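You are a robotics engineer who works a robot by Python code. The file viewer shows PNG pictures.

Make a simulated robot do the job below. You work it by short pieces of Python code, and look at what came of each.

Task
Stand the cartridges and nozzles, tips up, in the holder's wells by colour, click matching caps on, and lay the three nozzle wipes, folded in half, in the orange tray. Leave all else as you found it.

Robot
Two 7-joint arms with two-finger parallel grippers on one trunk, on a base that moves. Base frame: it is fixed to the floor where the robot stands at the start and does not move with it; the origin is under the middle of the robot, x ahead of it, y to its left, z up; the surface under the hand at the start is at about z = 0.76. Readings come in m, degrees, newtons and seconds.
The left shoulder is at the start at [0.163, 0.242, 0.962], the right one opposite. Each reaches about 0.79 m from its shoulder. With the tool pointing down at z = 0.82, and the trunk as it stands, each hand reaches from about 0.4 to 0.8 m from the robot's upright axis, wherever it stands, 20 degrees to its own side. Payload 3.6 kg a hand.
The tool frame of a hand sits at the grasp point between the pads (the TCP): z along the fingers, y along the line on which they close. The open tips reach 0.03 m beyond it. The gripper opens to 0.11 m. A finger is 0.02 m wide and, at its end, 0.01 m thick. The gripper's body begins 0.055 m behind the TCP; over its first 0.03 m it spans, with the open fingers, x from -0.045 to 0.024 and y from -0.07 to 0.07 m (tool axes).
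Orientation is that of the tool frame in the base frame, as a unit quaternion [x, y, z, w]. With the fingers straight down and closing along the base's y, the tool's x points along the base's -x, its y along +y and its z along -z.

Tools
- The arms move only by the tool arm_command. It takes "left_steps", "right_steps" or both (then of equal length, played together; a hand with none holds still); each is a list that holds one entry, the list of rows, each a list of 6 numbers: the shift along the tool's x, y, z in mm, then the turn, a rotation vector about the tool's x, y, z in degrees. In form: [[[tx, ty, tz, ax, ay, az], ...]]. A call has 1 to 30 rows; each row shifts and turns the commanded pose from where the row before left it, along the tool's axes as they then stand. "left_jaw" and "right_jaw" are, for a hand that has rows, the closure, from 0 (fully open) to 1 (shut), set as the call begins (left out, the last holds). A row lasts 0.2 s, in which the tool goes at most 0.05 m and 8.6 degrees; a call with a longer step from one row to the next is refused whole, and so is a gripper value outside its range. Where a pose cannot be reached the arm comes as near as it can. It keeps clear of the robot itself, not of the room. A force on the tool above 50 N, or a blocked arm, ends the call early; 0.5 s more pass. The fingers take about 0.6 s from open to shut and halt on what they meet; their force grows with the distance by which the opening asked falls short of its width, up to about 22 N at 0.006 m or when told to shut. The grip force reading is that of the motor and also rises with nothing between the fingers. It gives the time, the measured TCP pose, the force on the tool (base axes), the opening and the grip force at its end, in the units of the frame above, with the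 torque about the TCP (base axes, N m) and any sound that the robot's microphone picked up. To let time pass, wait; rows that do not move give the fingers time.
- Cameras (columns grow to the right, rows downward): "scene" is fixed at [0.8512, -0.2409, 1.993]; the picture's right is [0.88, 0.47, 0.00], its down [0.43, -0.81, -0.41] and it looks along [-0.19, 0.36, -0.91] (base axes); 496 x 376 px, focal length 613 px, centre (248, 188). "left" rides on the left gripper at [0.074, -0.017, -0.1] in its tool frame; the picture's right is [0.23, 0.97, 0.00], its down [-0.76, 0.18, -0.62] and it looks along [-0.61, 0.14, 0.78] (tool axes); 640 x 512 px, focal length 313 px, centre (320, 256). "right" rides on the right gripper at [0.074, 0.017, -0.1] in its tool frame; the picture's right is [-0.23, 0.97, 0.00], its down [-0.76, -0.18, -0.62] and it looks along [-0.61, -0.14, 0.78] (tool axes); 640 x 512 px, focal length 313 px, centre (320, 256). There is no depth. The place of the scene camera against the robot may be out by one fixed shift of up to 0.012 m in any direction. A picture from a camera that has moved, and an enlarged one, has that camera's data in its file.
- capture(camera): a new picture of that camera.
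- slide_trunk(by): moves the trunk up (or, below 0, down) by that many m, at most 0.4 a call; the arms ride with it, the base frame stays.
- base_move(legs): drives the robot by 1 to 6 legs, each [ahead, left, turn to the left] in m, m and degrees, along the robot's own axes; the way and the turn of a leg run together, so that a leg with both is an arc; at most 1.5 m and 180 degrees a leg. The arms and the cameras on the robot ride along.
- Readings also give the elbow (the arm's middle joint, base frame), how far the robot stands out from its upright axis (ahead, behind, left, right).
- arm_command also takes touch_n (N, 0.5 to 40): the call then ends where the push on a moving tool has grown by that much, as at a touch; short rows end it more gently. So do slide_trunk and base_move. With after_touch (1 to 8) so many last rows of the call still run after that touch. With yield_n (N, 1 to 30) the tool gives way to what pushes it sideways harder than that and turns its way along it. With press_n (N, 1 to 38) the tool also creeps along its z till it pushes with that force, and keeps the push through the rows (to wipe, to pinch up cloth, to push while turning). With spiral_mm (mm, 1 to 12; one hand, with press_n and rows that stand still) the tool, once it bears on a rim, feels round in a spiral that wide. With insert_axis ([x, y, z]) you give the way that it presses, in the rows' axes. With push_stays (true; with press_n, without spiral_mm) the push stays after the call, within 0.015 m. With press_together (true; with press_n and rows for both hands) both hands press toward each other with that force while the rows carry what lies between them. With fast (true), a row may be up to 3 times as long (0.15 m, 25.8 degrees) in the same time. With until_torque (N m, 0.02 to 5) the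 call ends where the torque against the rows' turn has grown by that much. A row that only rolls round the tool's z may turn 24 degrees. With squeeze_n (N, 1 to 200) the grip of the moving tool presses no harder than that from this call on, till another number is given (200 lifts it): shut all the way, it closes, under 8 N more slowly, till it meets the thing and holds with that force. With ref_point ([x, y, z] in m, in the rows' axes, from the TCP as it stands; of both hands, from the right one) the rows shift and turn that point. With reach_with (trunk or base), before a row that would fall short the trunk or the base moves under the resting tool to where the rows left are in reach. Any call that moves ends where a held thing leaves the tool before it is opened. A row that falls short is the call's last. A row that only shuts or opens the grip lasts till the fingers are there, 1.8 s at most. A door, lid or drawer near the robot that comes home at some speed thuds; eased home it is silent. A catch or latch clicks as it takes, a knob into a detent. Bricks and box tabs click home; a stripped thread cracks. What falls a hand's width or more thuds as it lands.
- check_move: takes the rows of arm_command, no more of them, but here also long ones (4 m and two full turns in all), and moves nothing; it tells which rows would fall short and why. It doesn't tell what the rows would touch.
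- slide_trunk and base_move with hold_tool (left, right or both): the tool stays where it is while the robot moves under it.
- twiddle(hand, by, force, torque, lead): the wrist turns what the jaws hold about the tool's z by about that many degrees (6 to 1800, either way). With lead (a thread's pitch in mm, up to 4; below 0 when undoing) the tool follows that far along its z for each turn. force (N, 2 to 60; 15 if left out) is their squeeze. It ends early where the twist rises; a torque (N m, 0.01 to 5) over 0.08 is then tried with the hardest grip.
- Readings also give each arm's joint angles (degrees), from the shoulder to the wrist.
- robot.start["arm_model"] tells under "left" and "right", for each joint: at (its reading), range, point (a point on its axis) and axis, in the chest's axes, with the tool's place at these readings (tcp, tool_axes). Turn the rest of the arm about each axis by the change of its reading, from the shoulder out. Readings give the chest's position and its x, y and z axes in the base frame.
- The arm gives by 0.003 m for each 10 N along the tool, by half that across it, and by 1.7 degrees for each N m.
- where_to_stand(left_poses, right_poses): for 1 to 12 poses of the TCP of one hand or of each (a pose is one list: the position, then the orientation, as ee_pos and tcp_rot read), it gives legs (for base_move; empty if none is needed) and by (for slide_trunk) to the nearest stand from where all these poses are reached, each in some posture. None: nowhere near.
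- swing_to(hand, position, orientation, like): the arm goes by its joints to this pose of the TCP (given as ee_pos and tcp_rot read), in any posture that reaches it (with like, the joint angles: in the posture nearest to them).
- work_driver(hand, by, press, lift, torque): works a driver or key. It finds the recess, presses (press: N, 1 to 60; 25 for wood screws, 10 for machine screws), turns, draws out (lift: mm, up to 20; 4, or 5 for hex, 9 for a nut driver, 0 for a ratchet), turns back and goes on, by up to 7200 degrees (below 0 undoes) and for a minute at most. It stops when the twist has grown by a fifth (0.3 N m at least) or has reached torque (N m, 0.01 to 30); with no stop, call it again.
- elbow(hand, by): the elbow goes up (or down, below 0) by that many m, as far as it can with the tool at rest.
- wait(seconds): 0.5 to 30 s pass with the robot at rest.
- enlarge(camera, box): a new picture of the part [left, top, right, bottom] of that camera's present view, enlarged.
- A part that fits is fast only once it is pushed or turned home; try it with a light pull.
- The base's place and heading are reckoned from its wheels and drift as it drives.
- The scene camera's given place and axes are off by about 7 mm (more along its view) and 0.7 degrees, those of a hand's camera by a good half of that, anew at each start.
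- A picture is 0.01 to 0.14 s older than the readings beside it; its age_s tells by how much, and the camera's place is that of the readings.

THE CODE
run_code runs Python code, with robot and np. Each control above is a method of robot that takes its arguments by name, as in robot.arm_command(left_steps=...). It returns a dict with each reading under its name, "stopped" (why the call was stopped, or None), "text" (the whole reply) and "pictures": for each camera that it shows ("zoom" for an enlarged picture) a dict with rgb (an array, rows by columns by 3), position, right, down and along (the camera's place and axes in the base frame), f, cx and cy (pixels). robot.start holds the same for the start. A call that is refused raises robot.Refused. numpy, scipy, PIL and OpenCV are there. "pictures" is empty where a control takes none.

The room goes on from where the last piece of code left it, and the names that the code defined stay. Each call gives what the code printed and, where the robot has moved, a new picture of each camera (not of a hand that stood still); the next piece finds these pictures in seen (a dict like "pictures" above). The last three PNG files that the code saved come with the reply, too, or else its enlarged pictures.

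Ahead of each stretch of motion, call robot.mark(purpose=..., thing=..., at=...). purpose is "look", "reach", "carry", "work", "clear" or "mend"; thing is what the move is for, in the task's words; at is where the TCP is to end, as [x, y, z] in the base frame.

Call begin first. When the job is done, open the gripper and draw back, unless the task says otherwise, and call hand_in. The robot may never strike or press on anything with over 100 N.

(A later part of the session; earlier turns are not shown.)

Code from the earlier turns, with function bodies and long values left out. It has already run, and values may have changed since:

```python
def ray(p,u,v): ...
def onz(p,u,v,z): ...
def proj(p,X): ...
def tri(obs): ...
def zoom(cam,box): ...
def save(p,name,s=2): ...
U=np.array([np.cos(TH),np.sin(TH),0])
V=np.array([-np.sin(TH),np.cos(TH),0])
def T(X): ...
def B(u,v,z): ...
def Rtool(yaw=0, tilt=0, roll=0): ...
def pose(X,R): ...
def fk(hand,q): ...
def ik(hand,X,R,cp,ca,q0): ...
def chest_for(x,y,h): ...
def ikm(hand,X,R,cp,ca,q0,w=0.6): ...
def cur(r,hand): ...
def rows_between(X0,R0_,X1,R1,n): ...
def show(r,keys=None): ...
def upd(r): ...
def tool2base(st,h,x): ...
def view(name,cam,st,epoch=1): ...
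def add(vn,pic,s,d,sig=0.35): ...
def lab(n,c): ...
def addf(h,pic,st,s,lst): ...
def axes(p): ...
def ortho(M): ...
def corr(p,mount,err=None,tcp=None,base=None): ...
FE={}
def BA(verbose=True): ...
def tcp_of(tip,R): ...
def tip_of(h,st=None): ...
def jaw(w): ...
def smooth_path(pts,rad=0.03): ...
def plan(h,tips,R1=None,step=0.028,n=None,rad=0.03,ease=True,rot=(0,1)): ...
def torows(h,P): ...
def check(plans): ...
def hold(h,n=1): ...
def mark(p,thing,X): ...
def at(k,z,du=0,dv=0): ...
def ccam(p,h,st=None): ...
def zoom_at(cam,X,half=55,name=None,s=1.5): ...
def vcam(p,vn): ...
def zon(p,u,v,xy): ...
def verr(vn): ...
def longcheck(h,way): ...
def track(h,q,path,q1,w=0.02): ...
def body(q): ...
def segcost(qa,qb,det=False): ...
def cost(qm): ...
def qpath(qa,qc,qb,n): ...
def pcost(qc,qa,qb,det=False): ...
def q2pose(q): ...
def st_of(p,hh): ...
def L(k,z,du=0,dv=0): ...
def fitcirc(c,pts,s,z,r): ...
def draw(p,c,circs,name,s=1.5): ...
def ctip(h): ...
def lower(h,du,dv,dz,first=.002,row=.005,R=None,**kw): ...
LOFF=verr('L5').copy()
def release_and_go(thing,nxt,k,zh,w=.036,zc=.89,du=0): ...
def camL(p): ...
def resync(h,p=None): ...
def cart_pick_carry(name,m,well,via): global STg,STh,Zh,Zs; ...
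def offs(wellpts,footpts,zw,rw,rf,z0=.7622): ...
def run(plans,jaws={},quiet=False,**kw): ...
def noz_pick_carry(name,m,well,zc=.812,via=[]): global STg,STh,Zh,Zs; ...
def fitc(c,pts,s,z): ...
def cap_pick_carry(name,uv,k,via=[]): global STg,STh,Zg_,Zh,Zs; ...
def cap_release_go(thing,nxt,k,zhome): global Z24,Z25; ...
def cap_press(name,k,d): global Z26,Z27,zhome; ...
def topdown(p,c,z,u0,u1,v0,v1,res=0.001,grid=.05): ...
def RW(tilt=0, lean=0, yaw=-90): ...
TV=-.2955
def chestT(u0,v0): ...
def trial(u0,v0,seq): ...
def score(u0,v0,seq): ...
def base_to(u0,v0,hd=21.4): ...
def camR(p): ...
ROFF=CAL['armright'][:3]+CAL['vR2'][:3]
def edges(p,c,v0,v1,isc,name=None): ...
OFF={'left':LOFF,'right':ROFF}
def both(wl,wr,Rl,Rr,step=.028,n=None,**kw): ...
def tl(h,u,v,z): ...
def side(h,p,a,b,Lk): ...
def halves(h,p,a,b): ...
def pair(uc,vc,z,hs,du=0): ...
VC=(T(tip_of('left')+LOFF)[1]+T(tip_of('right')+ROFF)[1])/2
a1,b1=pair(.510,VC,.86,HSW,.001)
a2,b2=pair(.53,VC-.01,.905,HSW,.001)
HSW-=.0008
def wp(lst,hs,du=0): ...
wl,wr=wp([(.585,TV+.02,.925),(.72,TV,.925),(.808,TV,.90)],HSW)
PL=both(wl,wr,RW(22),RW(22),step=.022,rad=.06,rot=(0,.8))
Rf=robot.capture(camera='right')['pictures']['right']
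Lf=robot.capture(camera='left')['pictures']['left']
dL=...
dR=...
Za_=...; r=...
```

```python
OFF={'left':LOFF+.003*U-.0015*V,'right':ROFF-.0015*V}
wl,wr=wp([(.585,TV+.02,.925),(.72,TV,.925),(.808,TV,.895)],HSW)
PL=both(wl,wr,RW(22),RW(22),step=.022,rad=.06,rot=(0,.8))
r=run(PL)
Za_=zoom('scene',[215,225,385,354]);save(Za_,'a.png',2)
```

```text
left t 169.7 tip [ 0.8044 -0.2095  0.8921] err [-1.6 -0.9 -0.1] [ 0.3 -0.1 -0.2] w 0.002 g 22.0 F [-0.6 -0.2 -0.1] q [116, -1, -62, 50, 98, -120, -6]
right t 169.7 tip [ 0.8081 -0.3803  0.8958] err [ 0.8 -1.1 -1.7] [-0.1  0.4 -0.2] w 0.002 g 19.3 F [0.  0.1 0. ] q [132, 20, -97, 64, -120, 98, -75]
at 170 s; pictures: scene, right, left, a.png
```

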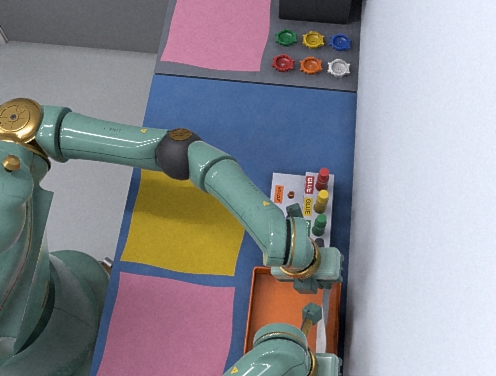

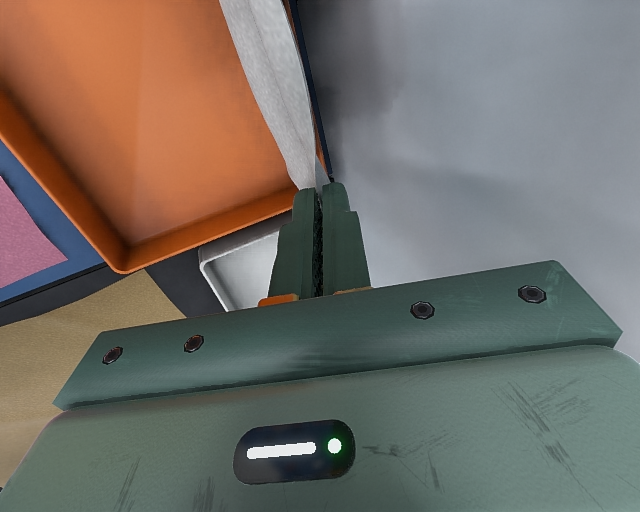

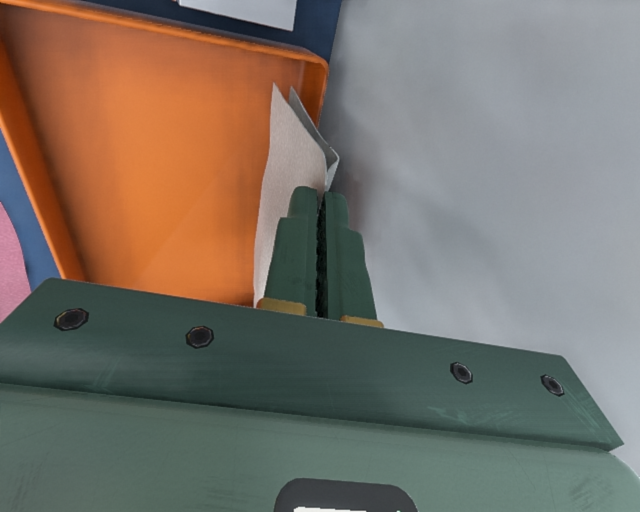

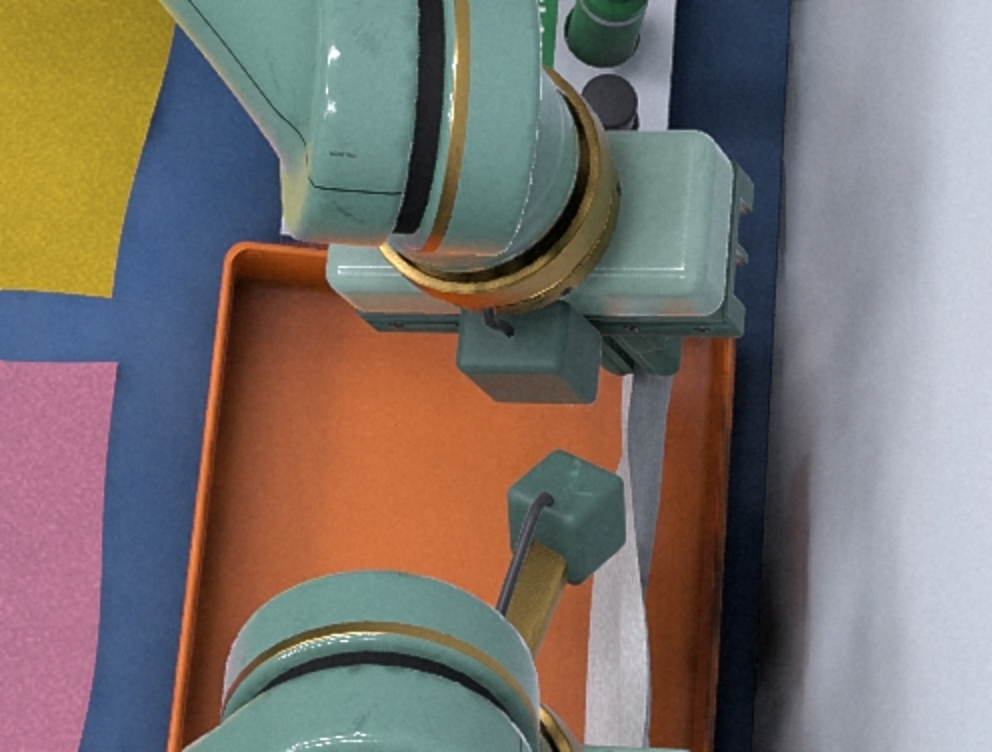

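```python
def camH(h,p):
    c=dict(camL(p) if h=='left' else camR(p));c['position']=c['position']+OFF[h]-(LOFF if h=='left' else ROFF);return c
cl=camH('left',seen['left']);cr=camH('right',seen['right'])
print('corners',T(onz(cl,274,84,.791)),T(onz(cl,291,87,.791)),'tips',T(tip_of('left')+OFF['left']),T(tip_of('right')+OFF['right']))
print('L rim far corner',T(onz(cl,322,63,.80)),'left rim',T(onz(cl,200,33,.80)),'near rim',T(onz(cl,35,200,.80)),'hf-',T(onz(cl,293,31,.799)-FE['hf-']))
print('R rim corner',T(onz(cr,122,272,.80)),'near rim',T(onz(cr,50,195,.80)),'right rim',T(onz(cr,220,237,.80)),'pink',T(onz(cr,67,260,.762)))
cs=ccam(Za_,'scene');print('scene edge',T(onz(cs,668/2,380/2,.791)),T(onz(cs,588/2,700/2,.791)),T(onz(cs,650/2,700/2,.9)))
```

```text
corners [ 0.8101 -0.1831  0.791 ] [ 0.8217 -0.1833  0.791 ] tips [ 0.8065 -0.212   0.8949] [ 0.8087 -0.381   0.8932]
L rim far corner [ 0.8362 -0.1653  0.8   ] left rim [ 0.7649 -0.1628  0.8   ] near rim [ 0.6715 -0.2623  0.8   ] hf- [ 0.0005  0.0012 -0.    ]
R rim corner [ 0.6725 -0.4238  0.8   ] near rim [ 0.6687 -0.3578  0.8   ] right rim [ 0.7467 -0.4267  0.8   ] pink [ 0.6289 -0.416   0.762 ]
scene edge [ 0.8213 -0.194   0.791 ] [ 0.8024 -0.3035  0.791 ] [ 0.8123 -0.321   0.9   ]
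at 170 s; pictures: none, as the robot has not moved
```

```python
TV2=TV-.002
wl,wr=wp([(.811,TV2,.874),(.790,TV2,.852),(.765,TV2,.826)],HSW)
PL=both(wl,wr,RW(22),RW(22),step=.011,rad=.015);print(len(PL['left']))
r=run(PL)
Za_=zoom('scene',[215,245,385,374]);save(Za_,'a.png',2)
```

```text
9
left t 173.0 tip [ 0.7617 -0.2112  0.8232] err [-1.3 -0.4 -0. ] [-0.2 -0.  -0.1] w 0.002 g 22.4 F [-0.5 -0.2  0.1] q [107, 7, -66, 73, 98, -121, 8]
right t 173.0 tip [ 0.7639 -0.3826  0.8269] err [-0.4 -1.4 -1.6] [-0.1  0.4 -0.2] w 0.002 g 19.3 F [-0.2 -0.  -0.2] q [126, 29, -96, 85, -126, 95, -60]
at 173 s; pictures: scene, right, left, a.png
```

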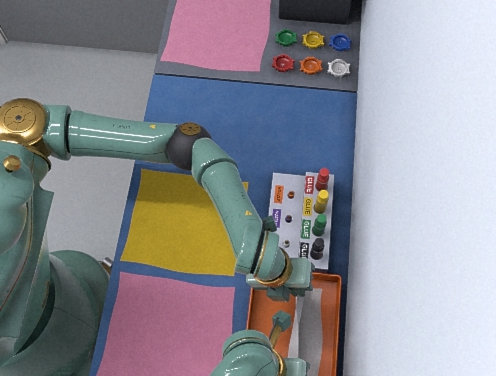

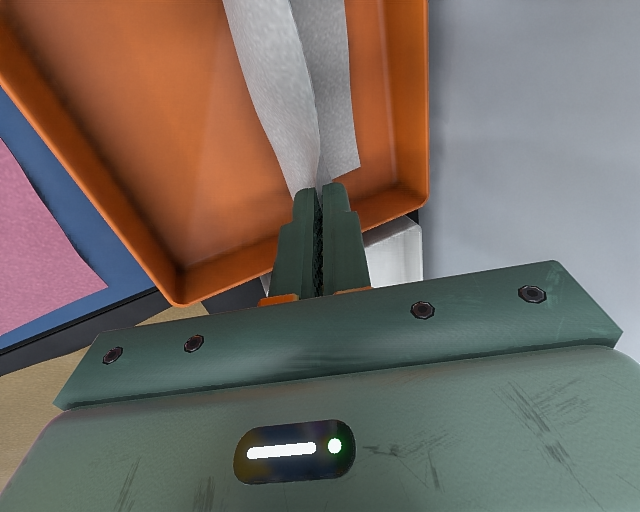

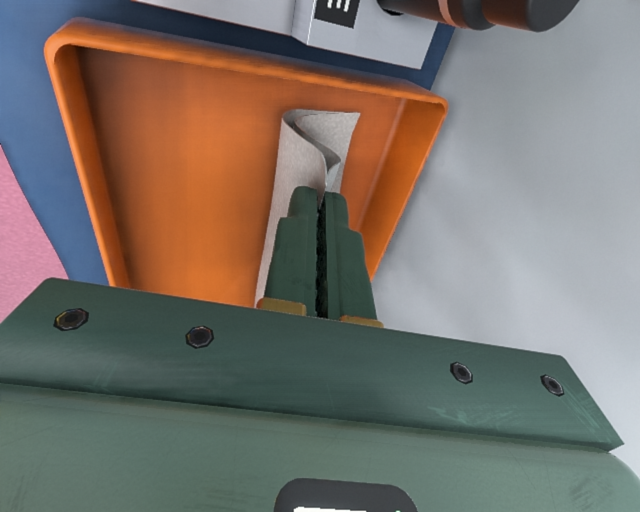

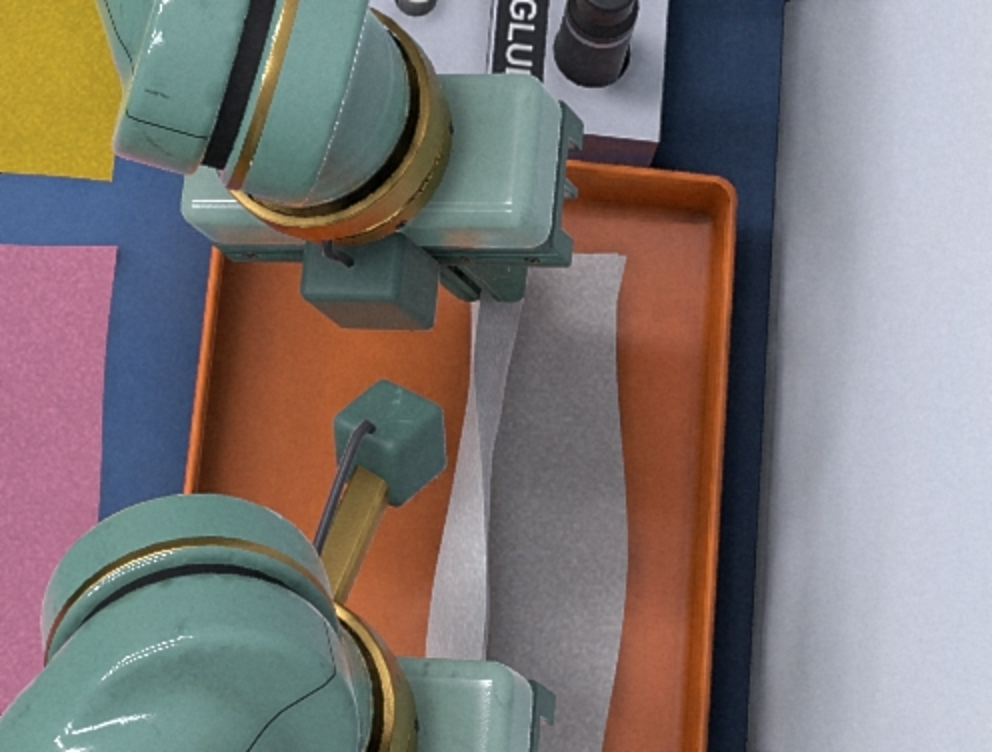

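```python
cs=ccam(Za_,'scene');print([T(onz(cs,u/2,v/2,.767)) for u,v in[(627,255),(616,330),(628,530),(605,745)]])
print('L corner',T(onz(camH('left',seen['left']),361,112,.767)),'R corner',T(onz(camH('right',seen['right']),360,167,.767)))
Zl_=zoom('left',[240,70,420,214]);save(Zl_,'a.png',1.5)
```

```text
[array([ 0.8093, -0.1861,  0.767 ]), array([ 0.8074, -0.2128,  0.767 ]), array([ 0.8163, -0.28  ,  0.767 ]), array([ 0.8137, -0.3503,  0.767 ])]
L corner [ 0.808  -0.1837  0.767 ] R corner [ 0.8122 -0.3994  0.767 ]
at 173 s; pictures: a.png
```

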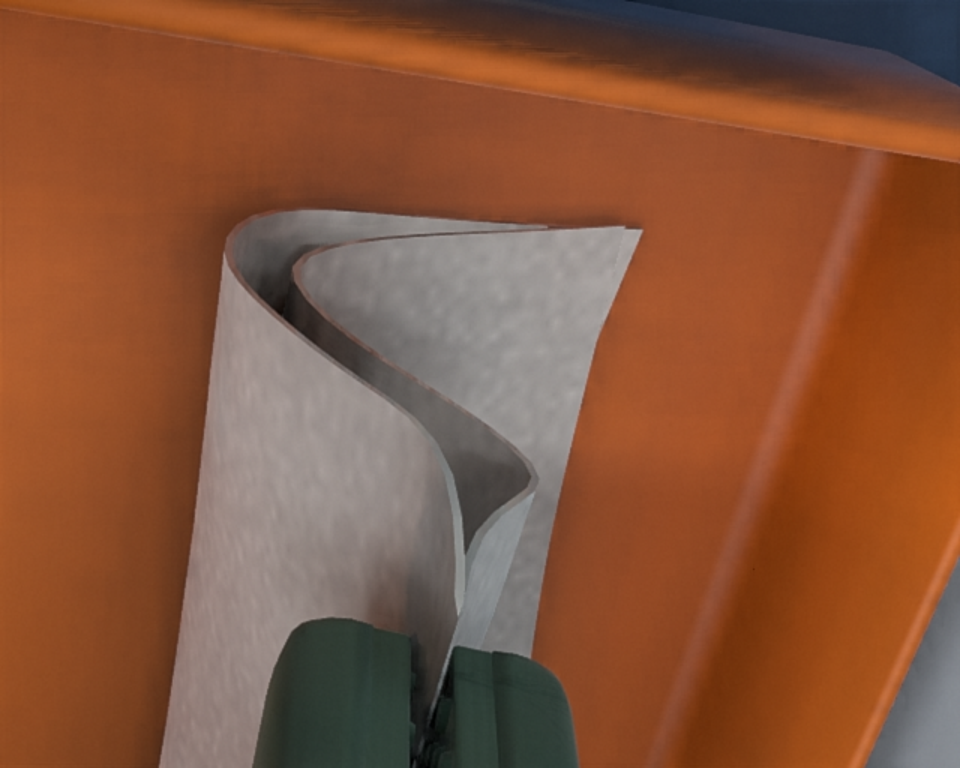

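```python
wl,wr=wp([(.730,TV2,.798),(.7095,TV2,.777)],HSW)
PL=both(wl,wr,RW(22),RW(22),step=.012,rad=.015)
r=run(PL)
Zl_=zoom('left',[230,100,450,276]);save(Zl_,'a.png',1.5)
Zr_=zoom('right',[200,60,480,284]);save(Zr_,'b.png',1.5)
```

```text
left t 174.8 tip [ 0.7059 -0.2109  0.7741] err [-1.6 -0.  -0.1] [-0.1 -0.  -0.3] w 0.002 g 21.9 F [-0.8 -0.3  0.2] q [101, 13, -71, 91, 98, -121, 20]
right t 174.8 tip [ 0.7079 -0.3822  0.7785] err [-0.9 -1.  -1. ] [-0.4  0.3 -0.1] w 0.002 g 19.7 F [0.1 0.1 0.2] q [122, 35, -98, 102, -132, 93, -48]
at 175 s; pictures: scene, right, left, a.png, b.png
```

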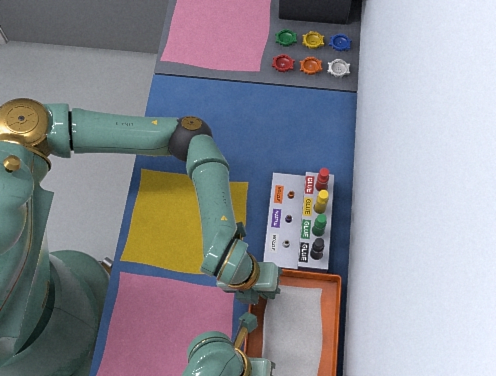

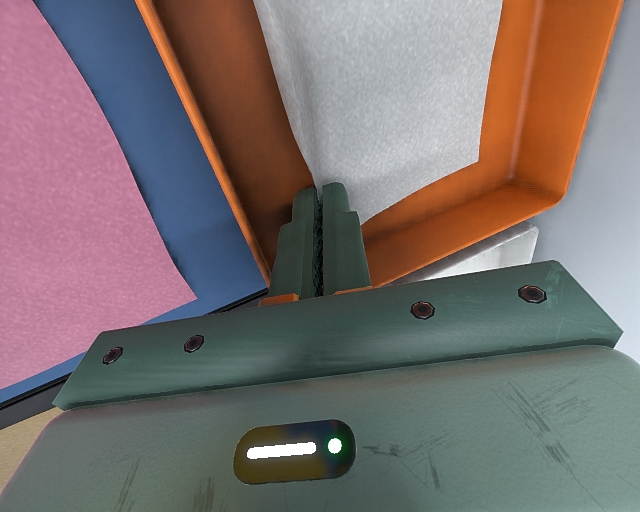

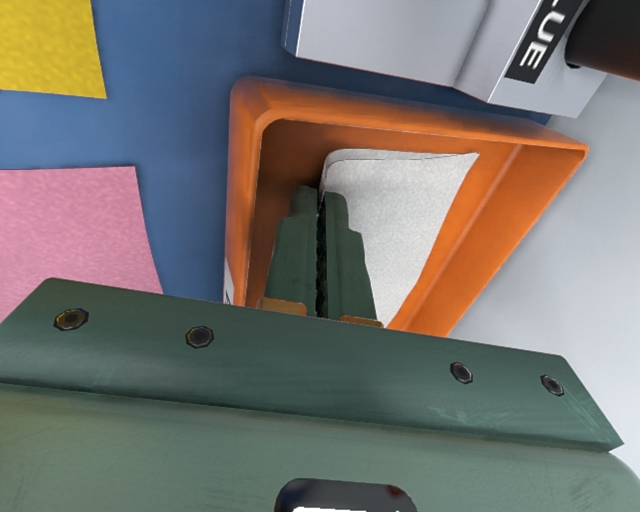

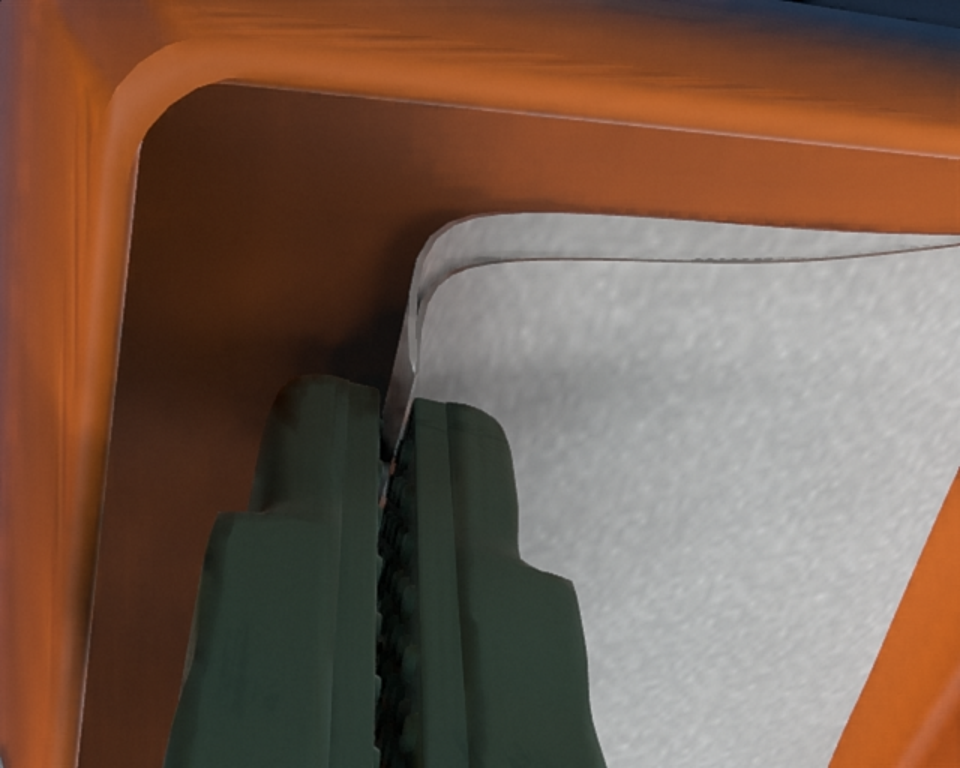

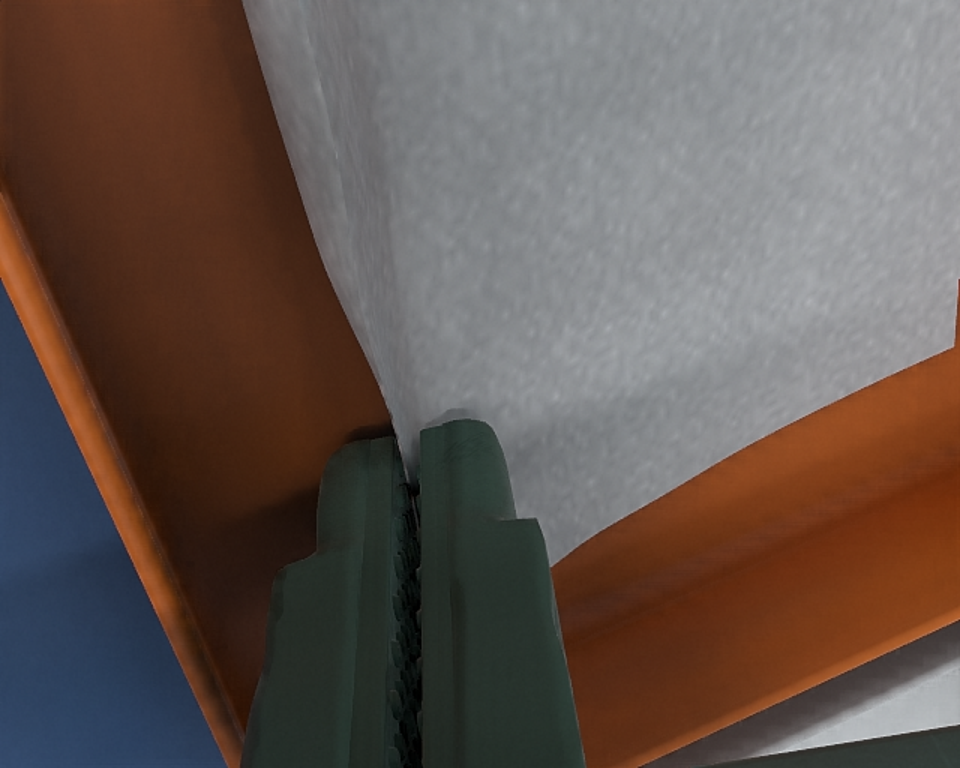

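```python
mark('clear','white nozzle wipe',tcp_of(tl('left',.68,TV2+HSW,.84),RW(22)))
r=run({'left':hold('left'),'right':hold('right')},{'left':jaw(.014),'right':jaw(.014)})
wl,wr=wp([(.700,TV2,.797),(.682,TV2,.84)],HSW)
r=run(both(wl,wr,RW(20),RW(20),step=.014,rad=.015))
Zl_=zoom('left',[200,60,480,284]);save(Zl_,'a.png',1.5)
Za_=zoom('scene',[215,245,385,374]);save(Za_,'b.png',2)
```

```text
left t 175.4 tip [ 0.7057 -0.2109  0.7743] err [-1.8 -0.   0.1] [-0.1 -0.  -0.2] w 0.014 g 0.0 F [-0.8 -0.1  0.2] q [101, 13, -71, 91, 98, -122, 20]
right t 175.4 tip [ 0.7088 -0.3822  0.7786] err [ 0.  -1.  -0.9] [-0.1  0.4 -0.2] w 0.014 g 0.0 F [0.2 0.2 0.2] q [122, 35, -98, 102, -132, 93, -48]
left t 177.1 tip [ 0.6783 -0.2109  0.8371] err [-1.8 -0.1 -0.2] [ 0.  -0.2 -0.2] w 0.014 g 0.0 F [-0.6 -0.5 -0.1] q [110, 14, -72, 94, 114, -128, 29]
right t 177.1 tip [ 0.6813 -0.3826  0.8419] err [-0.  -1.4 -0.7] [-0.   0.3 -0.2] w 0.014 g 0.0 F [ 0.2  0.  -0.1] q [130, 36, -95, 105, -126, 101, -51]
at 177 s; pictures: scene, right, left, a.png, b.png
```

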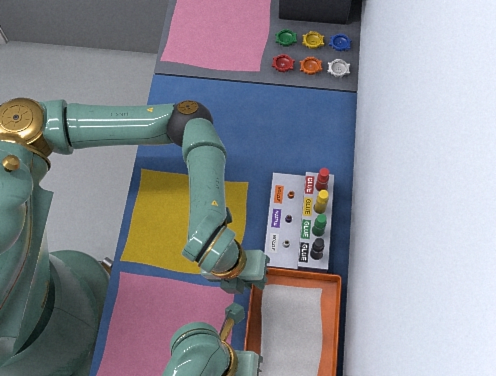

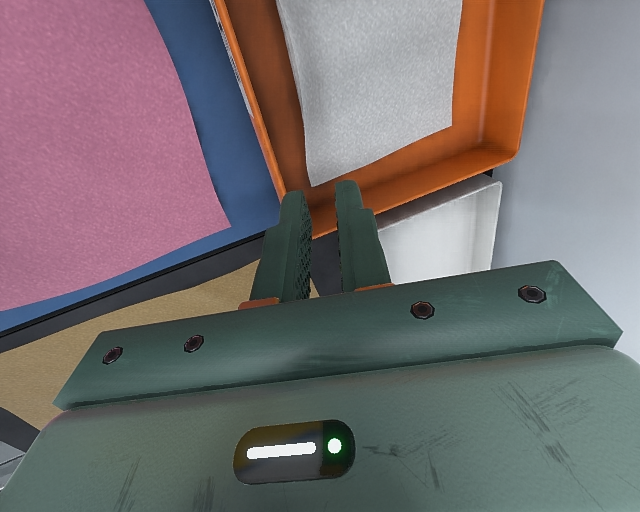

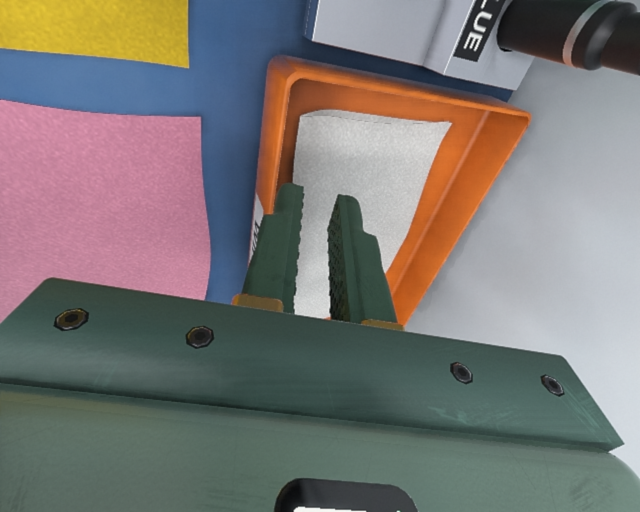

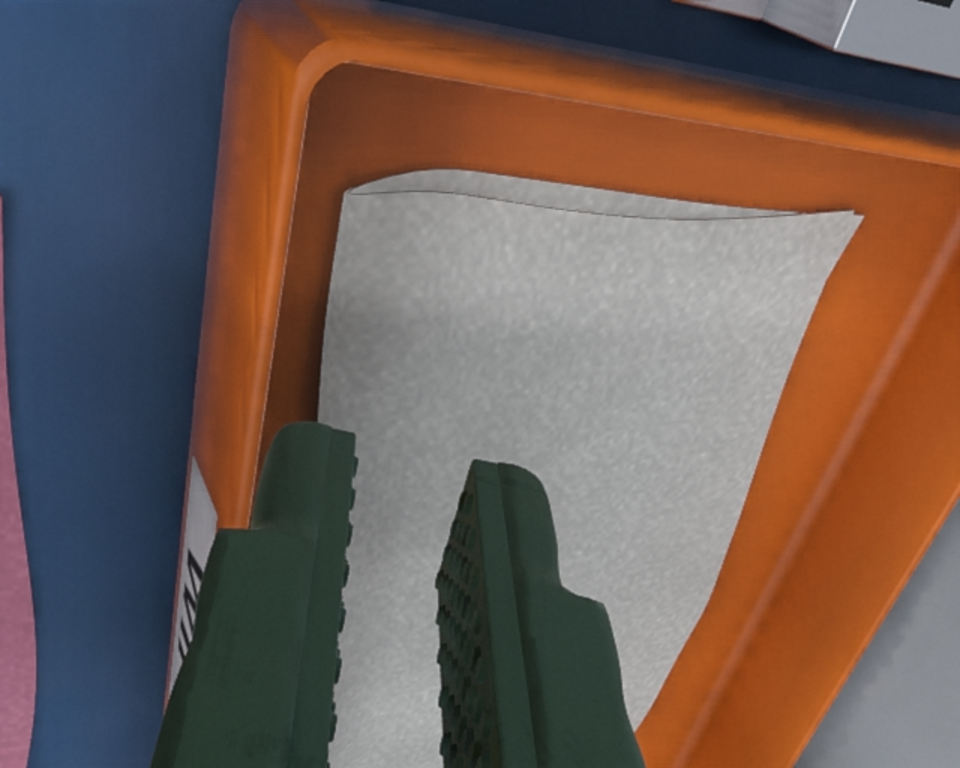

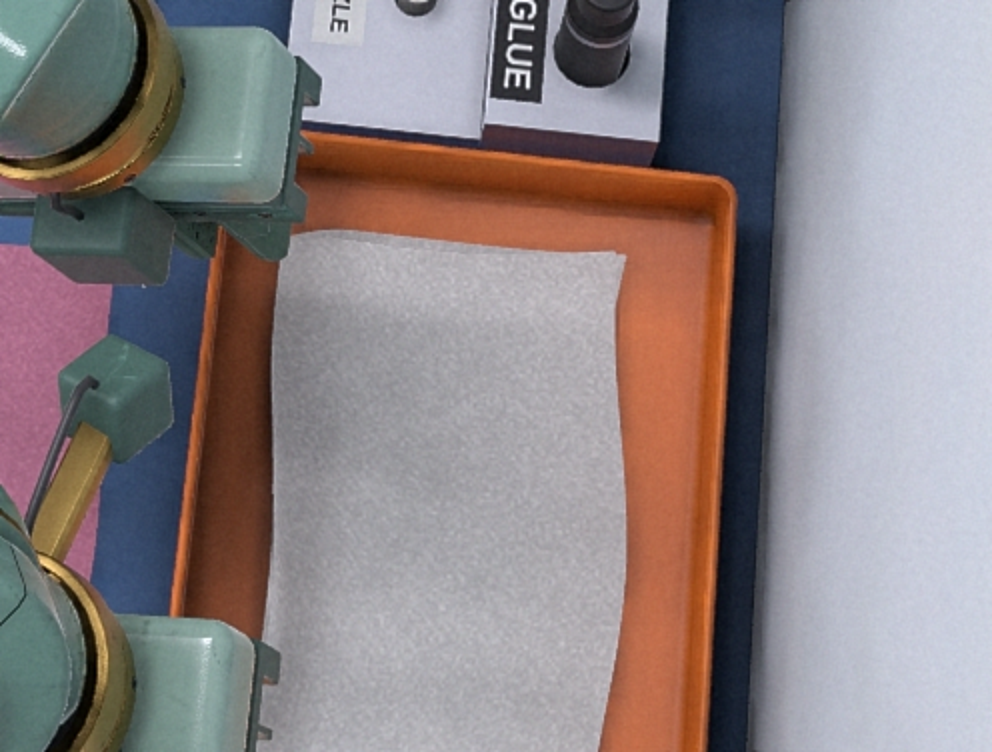

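```python
def wipe_hover(name,pl,pr,via):
    wl=[tl('left',via[0],via[1]+HSW,via[2]),tl('left',pl[0]+.008,pl[1],.81),tl('left',*pl,.775)]
    wr=[tl('right',via[0],via[1]-HSW,via[2]),tl('right',pr[0]+.008,pr[1],.81),tl('right',*pr,.775)]
    PL=both(wl,wr,RW(),RW(),rad=.04,rot=(0,.9),step=.026)
    t=robot.check_move(**{h+'_steps':[torows(h,P)] for h,P in PL.items()})['text'];print(t.split('\nat ')[0])
    if 'every row' in t:
        mark('reach',name,tcp_of(tl('left',*pl,.762),RW()))
        return run(PL,{'left':jaw(.036),'right':jaw(.036)})
r=wipe_hover('pink nozzle wipe',(.5147,-.2255),(.509,-.3955),(.62,-.303,.845))
```

```text
every row is in reach
left t 179.4 tip [ 0.511  -0.2229  0.7726] err [-1.7  0.2  0.4] [-0.2 -0.1  0.1] w 0.036 g 0.1 F [-0.1  0.  -0.2] q [110, 16, -81, 114, 132, -122, 49]
right t 179.4 tip [ 0.5078 -0.3958  0.7774] err [-0.5 -0.9 -0.2] [-0.1  0.3 -0. ] w 0.036 g 0.1 F [-0.1  0.5  0.1] q [124, 45, -94, 130, -116, 107, -38]
at 179 s; pictures: scene, right, left
```

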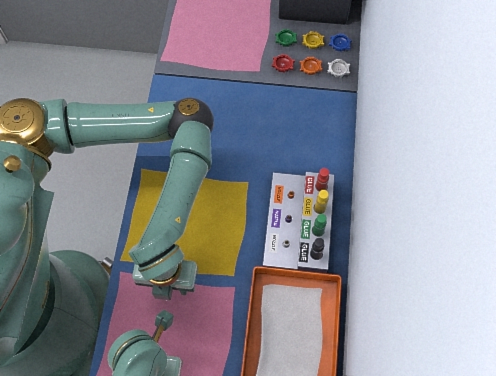

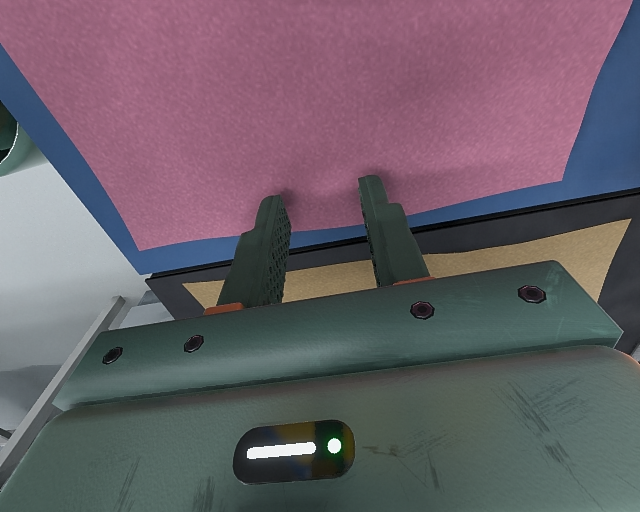

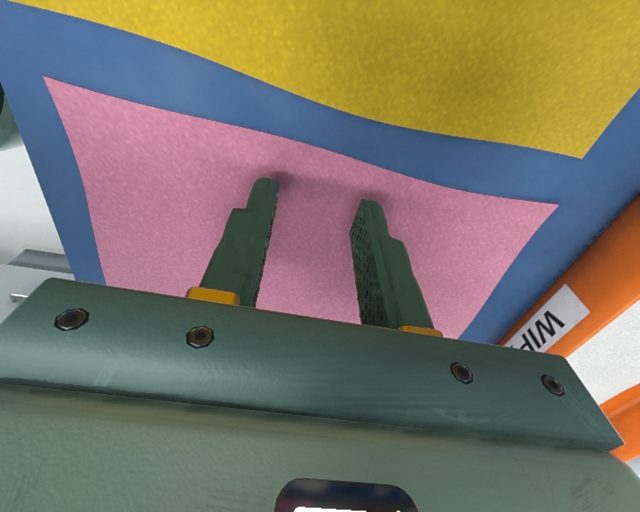

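```python
def side(h,p,a,b,Lk):
    c=camH(h,p)
    A,Bb=onz(c,*a,.762),onz(c,*b,.762);l=np.linalg.norm(A-Bb);cz=c['position'][2];z=cz-(cz-.762)*Lk/l
    t=tip_of(h,st_of(p,h))+OFF[h]
    print(h,'len',round(l,4),'z',round(z,4),'mid',T((A+Bb)/2),'tip',T(t));return T((A+Bb)/2),T(t)
def halves(h,p,a,b):
    c=camH(h,p);t=T(tip_of(h,st_of(p,h))+OFF[h]);A,Bb=T(onz(c,*a,.762)),T(onz(c,*b,.762));print(h,'near',round(t[0]-A[0],4),'far',round(Bb[0]-t[0],4))
def wipe_pinch(name,cl,cr):
    ml,tl_=side('left',seen['left'],*cl,.2377);mr,tr_=side('right',seen['right'],*cr,.2374)
    dl=B(ml[0]+.0012-tl_[0],ml[1]-.026-tl_[1],.7632-tl_[2]);dr=B(mr[0]+.0005-tr_[0],mr[1]+.0165-tr_[1],.7630-tr_[2]);print(T(dl),T(dr))
    if max(np.abs(dl[:2]).max(),np.abs(dr[:2]).max())>.009: return
    a=ctip('left')+dl;b=ctip('right')+dr
    mark('work',name,tcp_of(a,RW()))
    run(both([a],[b],RW(),RW(),n=3),touch_n=4)
    run({'left':hold('left',4),'right':hold('right',4)},press_n=4)
    return run({'left':hold('left',5),'right':hold('right',5)},{'left':1,'right':1},press_n=4)
r=wipe_pinch('pink nozzle wipe',[(43,76),(559,205)],[(139,251),(562,181)])
```

```text
left len 0.2391 z 0.7628 mid [ 0.5143 -0.1998  0.762 ] tip [ 0.5112 -0.2246  0.7752]
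right len 0.2377 z 0.7622 mid [ 0.51   -0.4139  0.762 ] tip [ 0.5087 -0.3967  0.7748]
[ 0.0043 -0.0012 -0.012 ] [ 0.0018 -0.0007 -0.0118]
left t 180.4 tip [ 0.516  -0.2237  0.7601] err [-1.   0.6 -0.1] [-0.2 -0.1  0.1] w 0.036 g 0.1 F [ 0.1 -0.2  0.1] q [108, 16, -82, 114, 130, -122, 48]
right t 180.4 tip [ 0.5099 -0.396   0.7656] err [-0.1 -0.5 -0.1] [-0.1  0.3 -0. ] w 0.036 g 0.2 F [-0.  -0.1  0.1] q [122, 45, -95, 130, -118, 106, -38]
left t 181.4 tip [ 0.5149 -0.2241  0.7587] err [-2.   0.2 -1.5] [-0.2 -0.1 -0. ] w 0.0357 g 0.1 F [ 1.7 -0.1  3.9] q [108, 16, -82, 114, 130, -122, 48]
right t 181.4 tip [ 0.5095 -0.3963  0.7641] err [-0.7 -0.7 -1.6] [-0.1  0.1 -0. ] w 0.036 g 0.1 F [-0.9  0.2  4. ] q [122, 45, -95, 130, -118, 106, -38]
left t 183.4 tip [ 0.5151 -0.2239  0.7586] err [ 0.2  0.1 -0.1] [ 0.1  0.1 -0. ] w 0.002 g 22.5 F [ 0.9 -0.5  4.3] q [108, 16, -82, 114, 130, -122, 48]
right t 183.4 tip [ 0.5092 -0.3964  0.7641] err [-0.4 -0.1  0. ] [-0.1 -0.1 -0.2] w 0.0022 g 13.6 F [0.5 0.4 1.3] q [122, 45, -95, 130, -118, 106, -38]
at 183 s; pictures: scene, right, left
```

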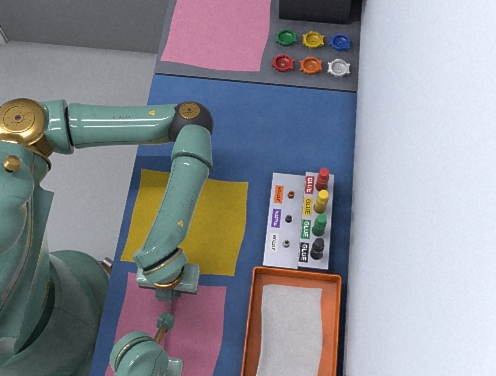

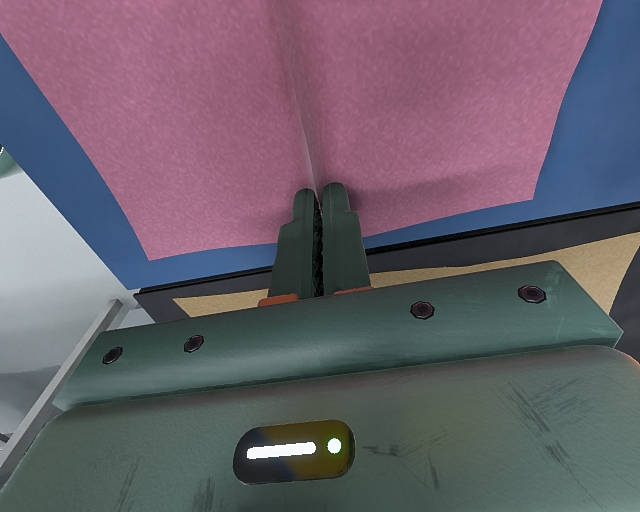

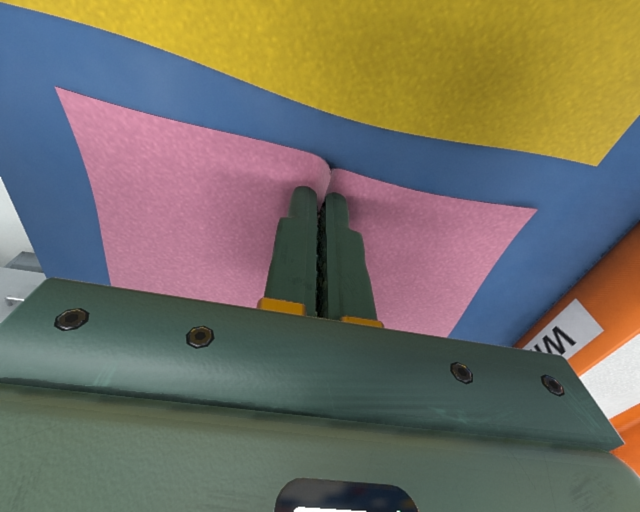

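```python
halves('left',seen['left'],(54,86),(538,209));halves('right',seen['right'],(148,260),(534,199))
def wipe_carry(name,via,zend):
    global HSW
    a=T(tip_of('left')+OFF['left']);b=T(tip_of('right')+OFF['right']);HSW=(a[1]-b[1])/2-.0006;uc,vc=(a[:2]+b[:2])/2
    wl,wr=wp([(uc,vc,.90)]+via+[(.72,TV2,.928),(.811,TV2,zend)],HSW)
    wl[0]=wl[0]+(a[0]-uc)*U;wr[0]=wr[0]+(b[0]-uc)*U
    PL=both(wl,wr,RW(22),RW(22),step=.023,rad=.045,rot=(.22,.85));print(len(PL['left']),HSW)
    t=robot.check_move(**{h+'_steps':[torows(h,P)] for h,P in PL.items()})['text'];print(t.split('\nat ')[0])
    if 'every row' in t:
        mark('carry',name,tcp_of(tl('left',.712,TV2+HSW,.78),RW(22)))
        return run(PL)
r=wipe_carry('pink nozzle wipe',[(.585,TV2,.928)],.895)
Za_=zoom('scene',[215,245,385,374]);save(Za_,'a.png',2)
```

```text
left near 0.1038 far 0.1011
right near 0.1039 far 0.1002
21 0.08471127271683125
every row is in reach
left t 188.2 tip [ 0.8088 -0.2111  0.8911] err [-0.1 -0.8 -1.1] [ 0.1 -0.  -0.3] w 0.002 g 22.2 F [-0.6 -0.3 -0.1] q [116, -3, -60, 47, 96, -120, -8]
right t 188.2 tip [ 0.8114 -0.3818  0.8956] err [ 1.1 -0.2 -1.9] [-0.1  0.3 -0.2] w 0.002 g 13.5 F [-0.1  0.2  0.1] q [132, 20, -96, 64, -120, 99, -76]
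at 189 s; pictures: scene, right, left, a.png
```

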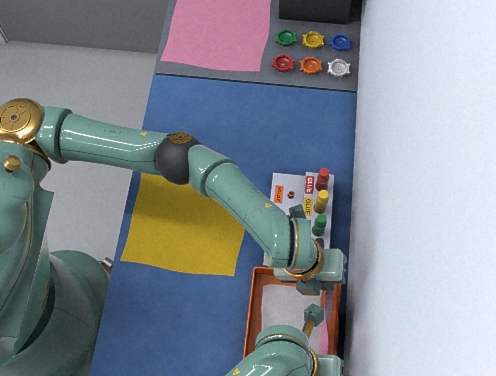

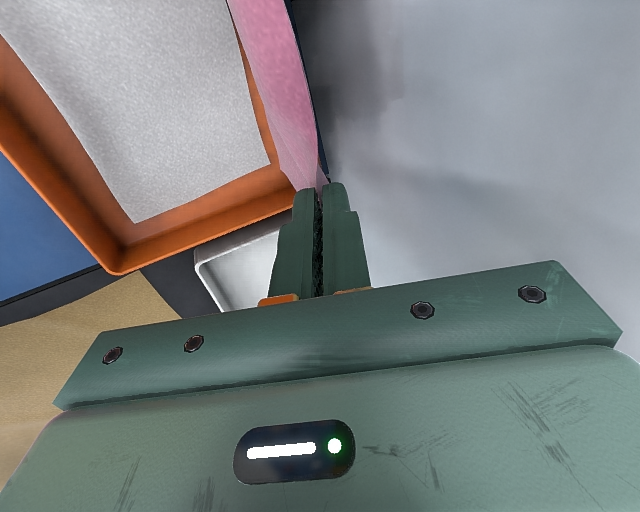

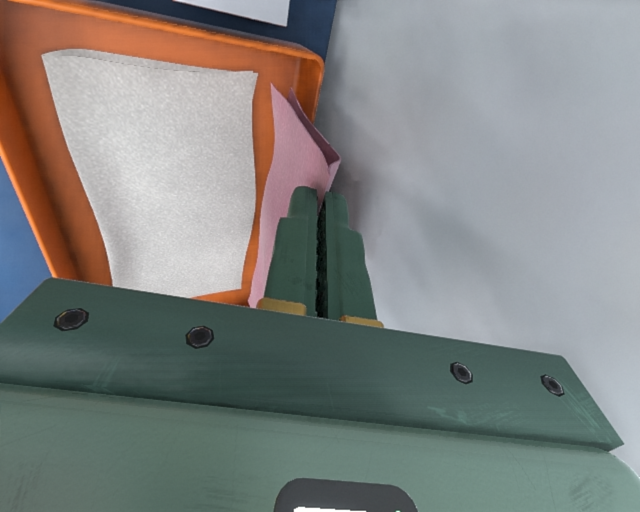

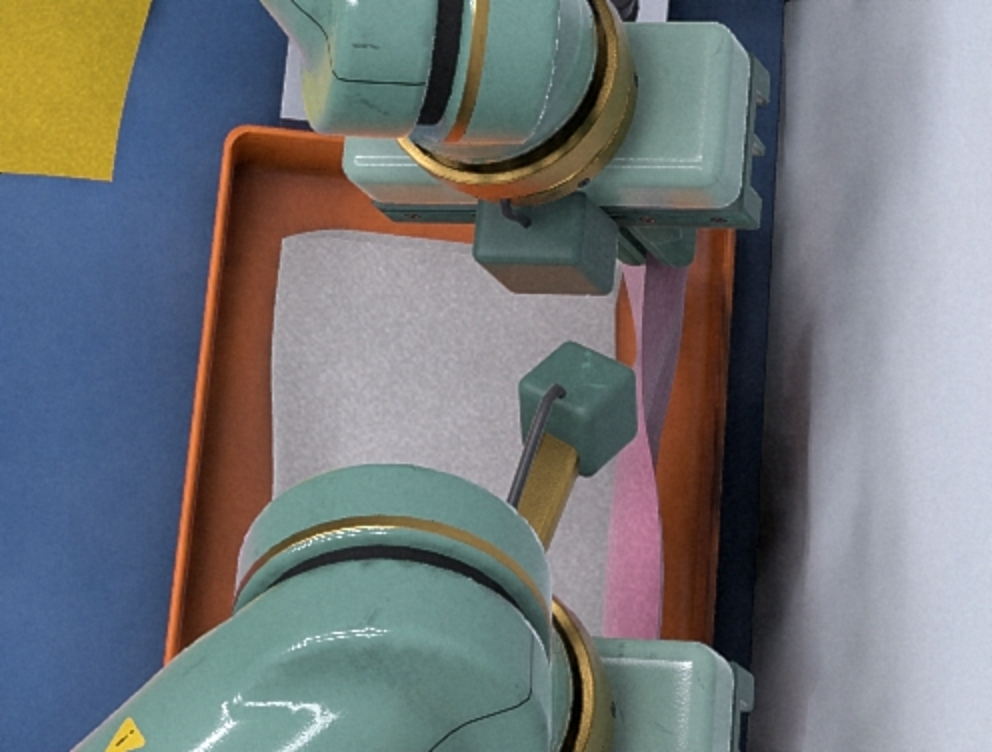

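```python
def wipe_lay(dz):
    wl,wr=wp([(.812,TV2,.874+dz),(.790,TV2,.852+dz),(.765,TV2,.826+dz),(.730,TV2,.798+dz),(.7095,TV2,.778+dz)],HSW)
    r=run(both(wl,wr,RW(22),RW(22),step=.011,rad=.015))
    global Zl_,Zr_,Za_
    Zl_=zoom('left',[230,90,530,330]);save(Zl_,'a.png',1.5)
    Zr_=zoom('right',[220,30,520,270]);save(Zr_,'b.png',1.5)
    Za_=zoom('scene',[215,245,385,374]);save(Za_,'c.png',2)
wipe_lay(.003)
```

```text
left t 193.1 tip [ 0.7072 -0.21    0.7769] err [-0.2  0.2 -1.3] [ 0.3  0.1 -0.3] w 0.002 g 22.0 F [-0.4 -0.1  0. ] q [100, 13, -70, 90, 99, -124, 20]
right t 193.1 tip [ 0.7095 -0.3819  0.7819] err [ 0.7 -0.3 -1.6] [-0.   0.2 -0.2] w 0.002 g 13.8 F [-0.2 -0.1 -0.3] q [123, 35, -98, 102, -131, 93, -48]
at 193 s; pictures: scene, right, left, a.png, b.png, c.png
```

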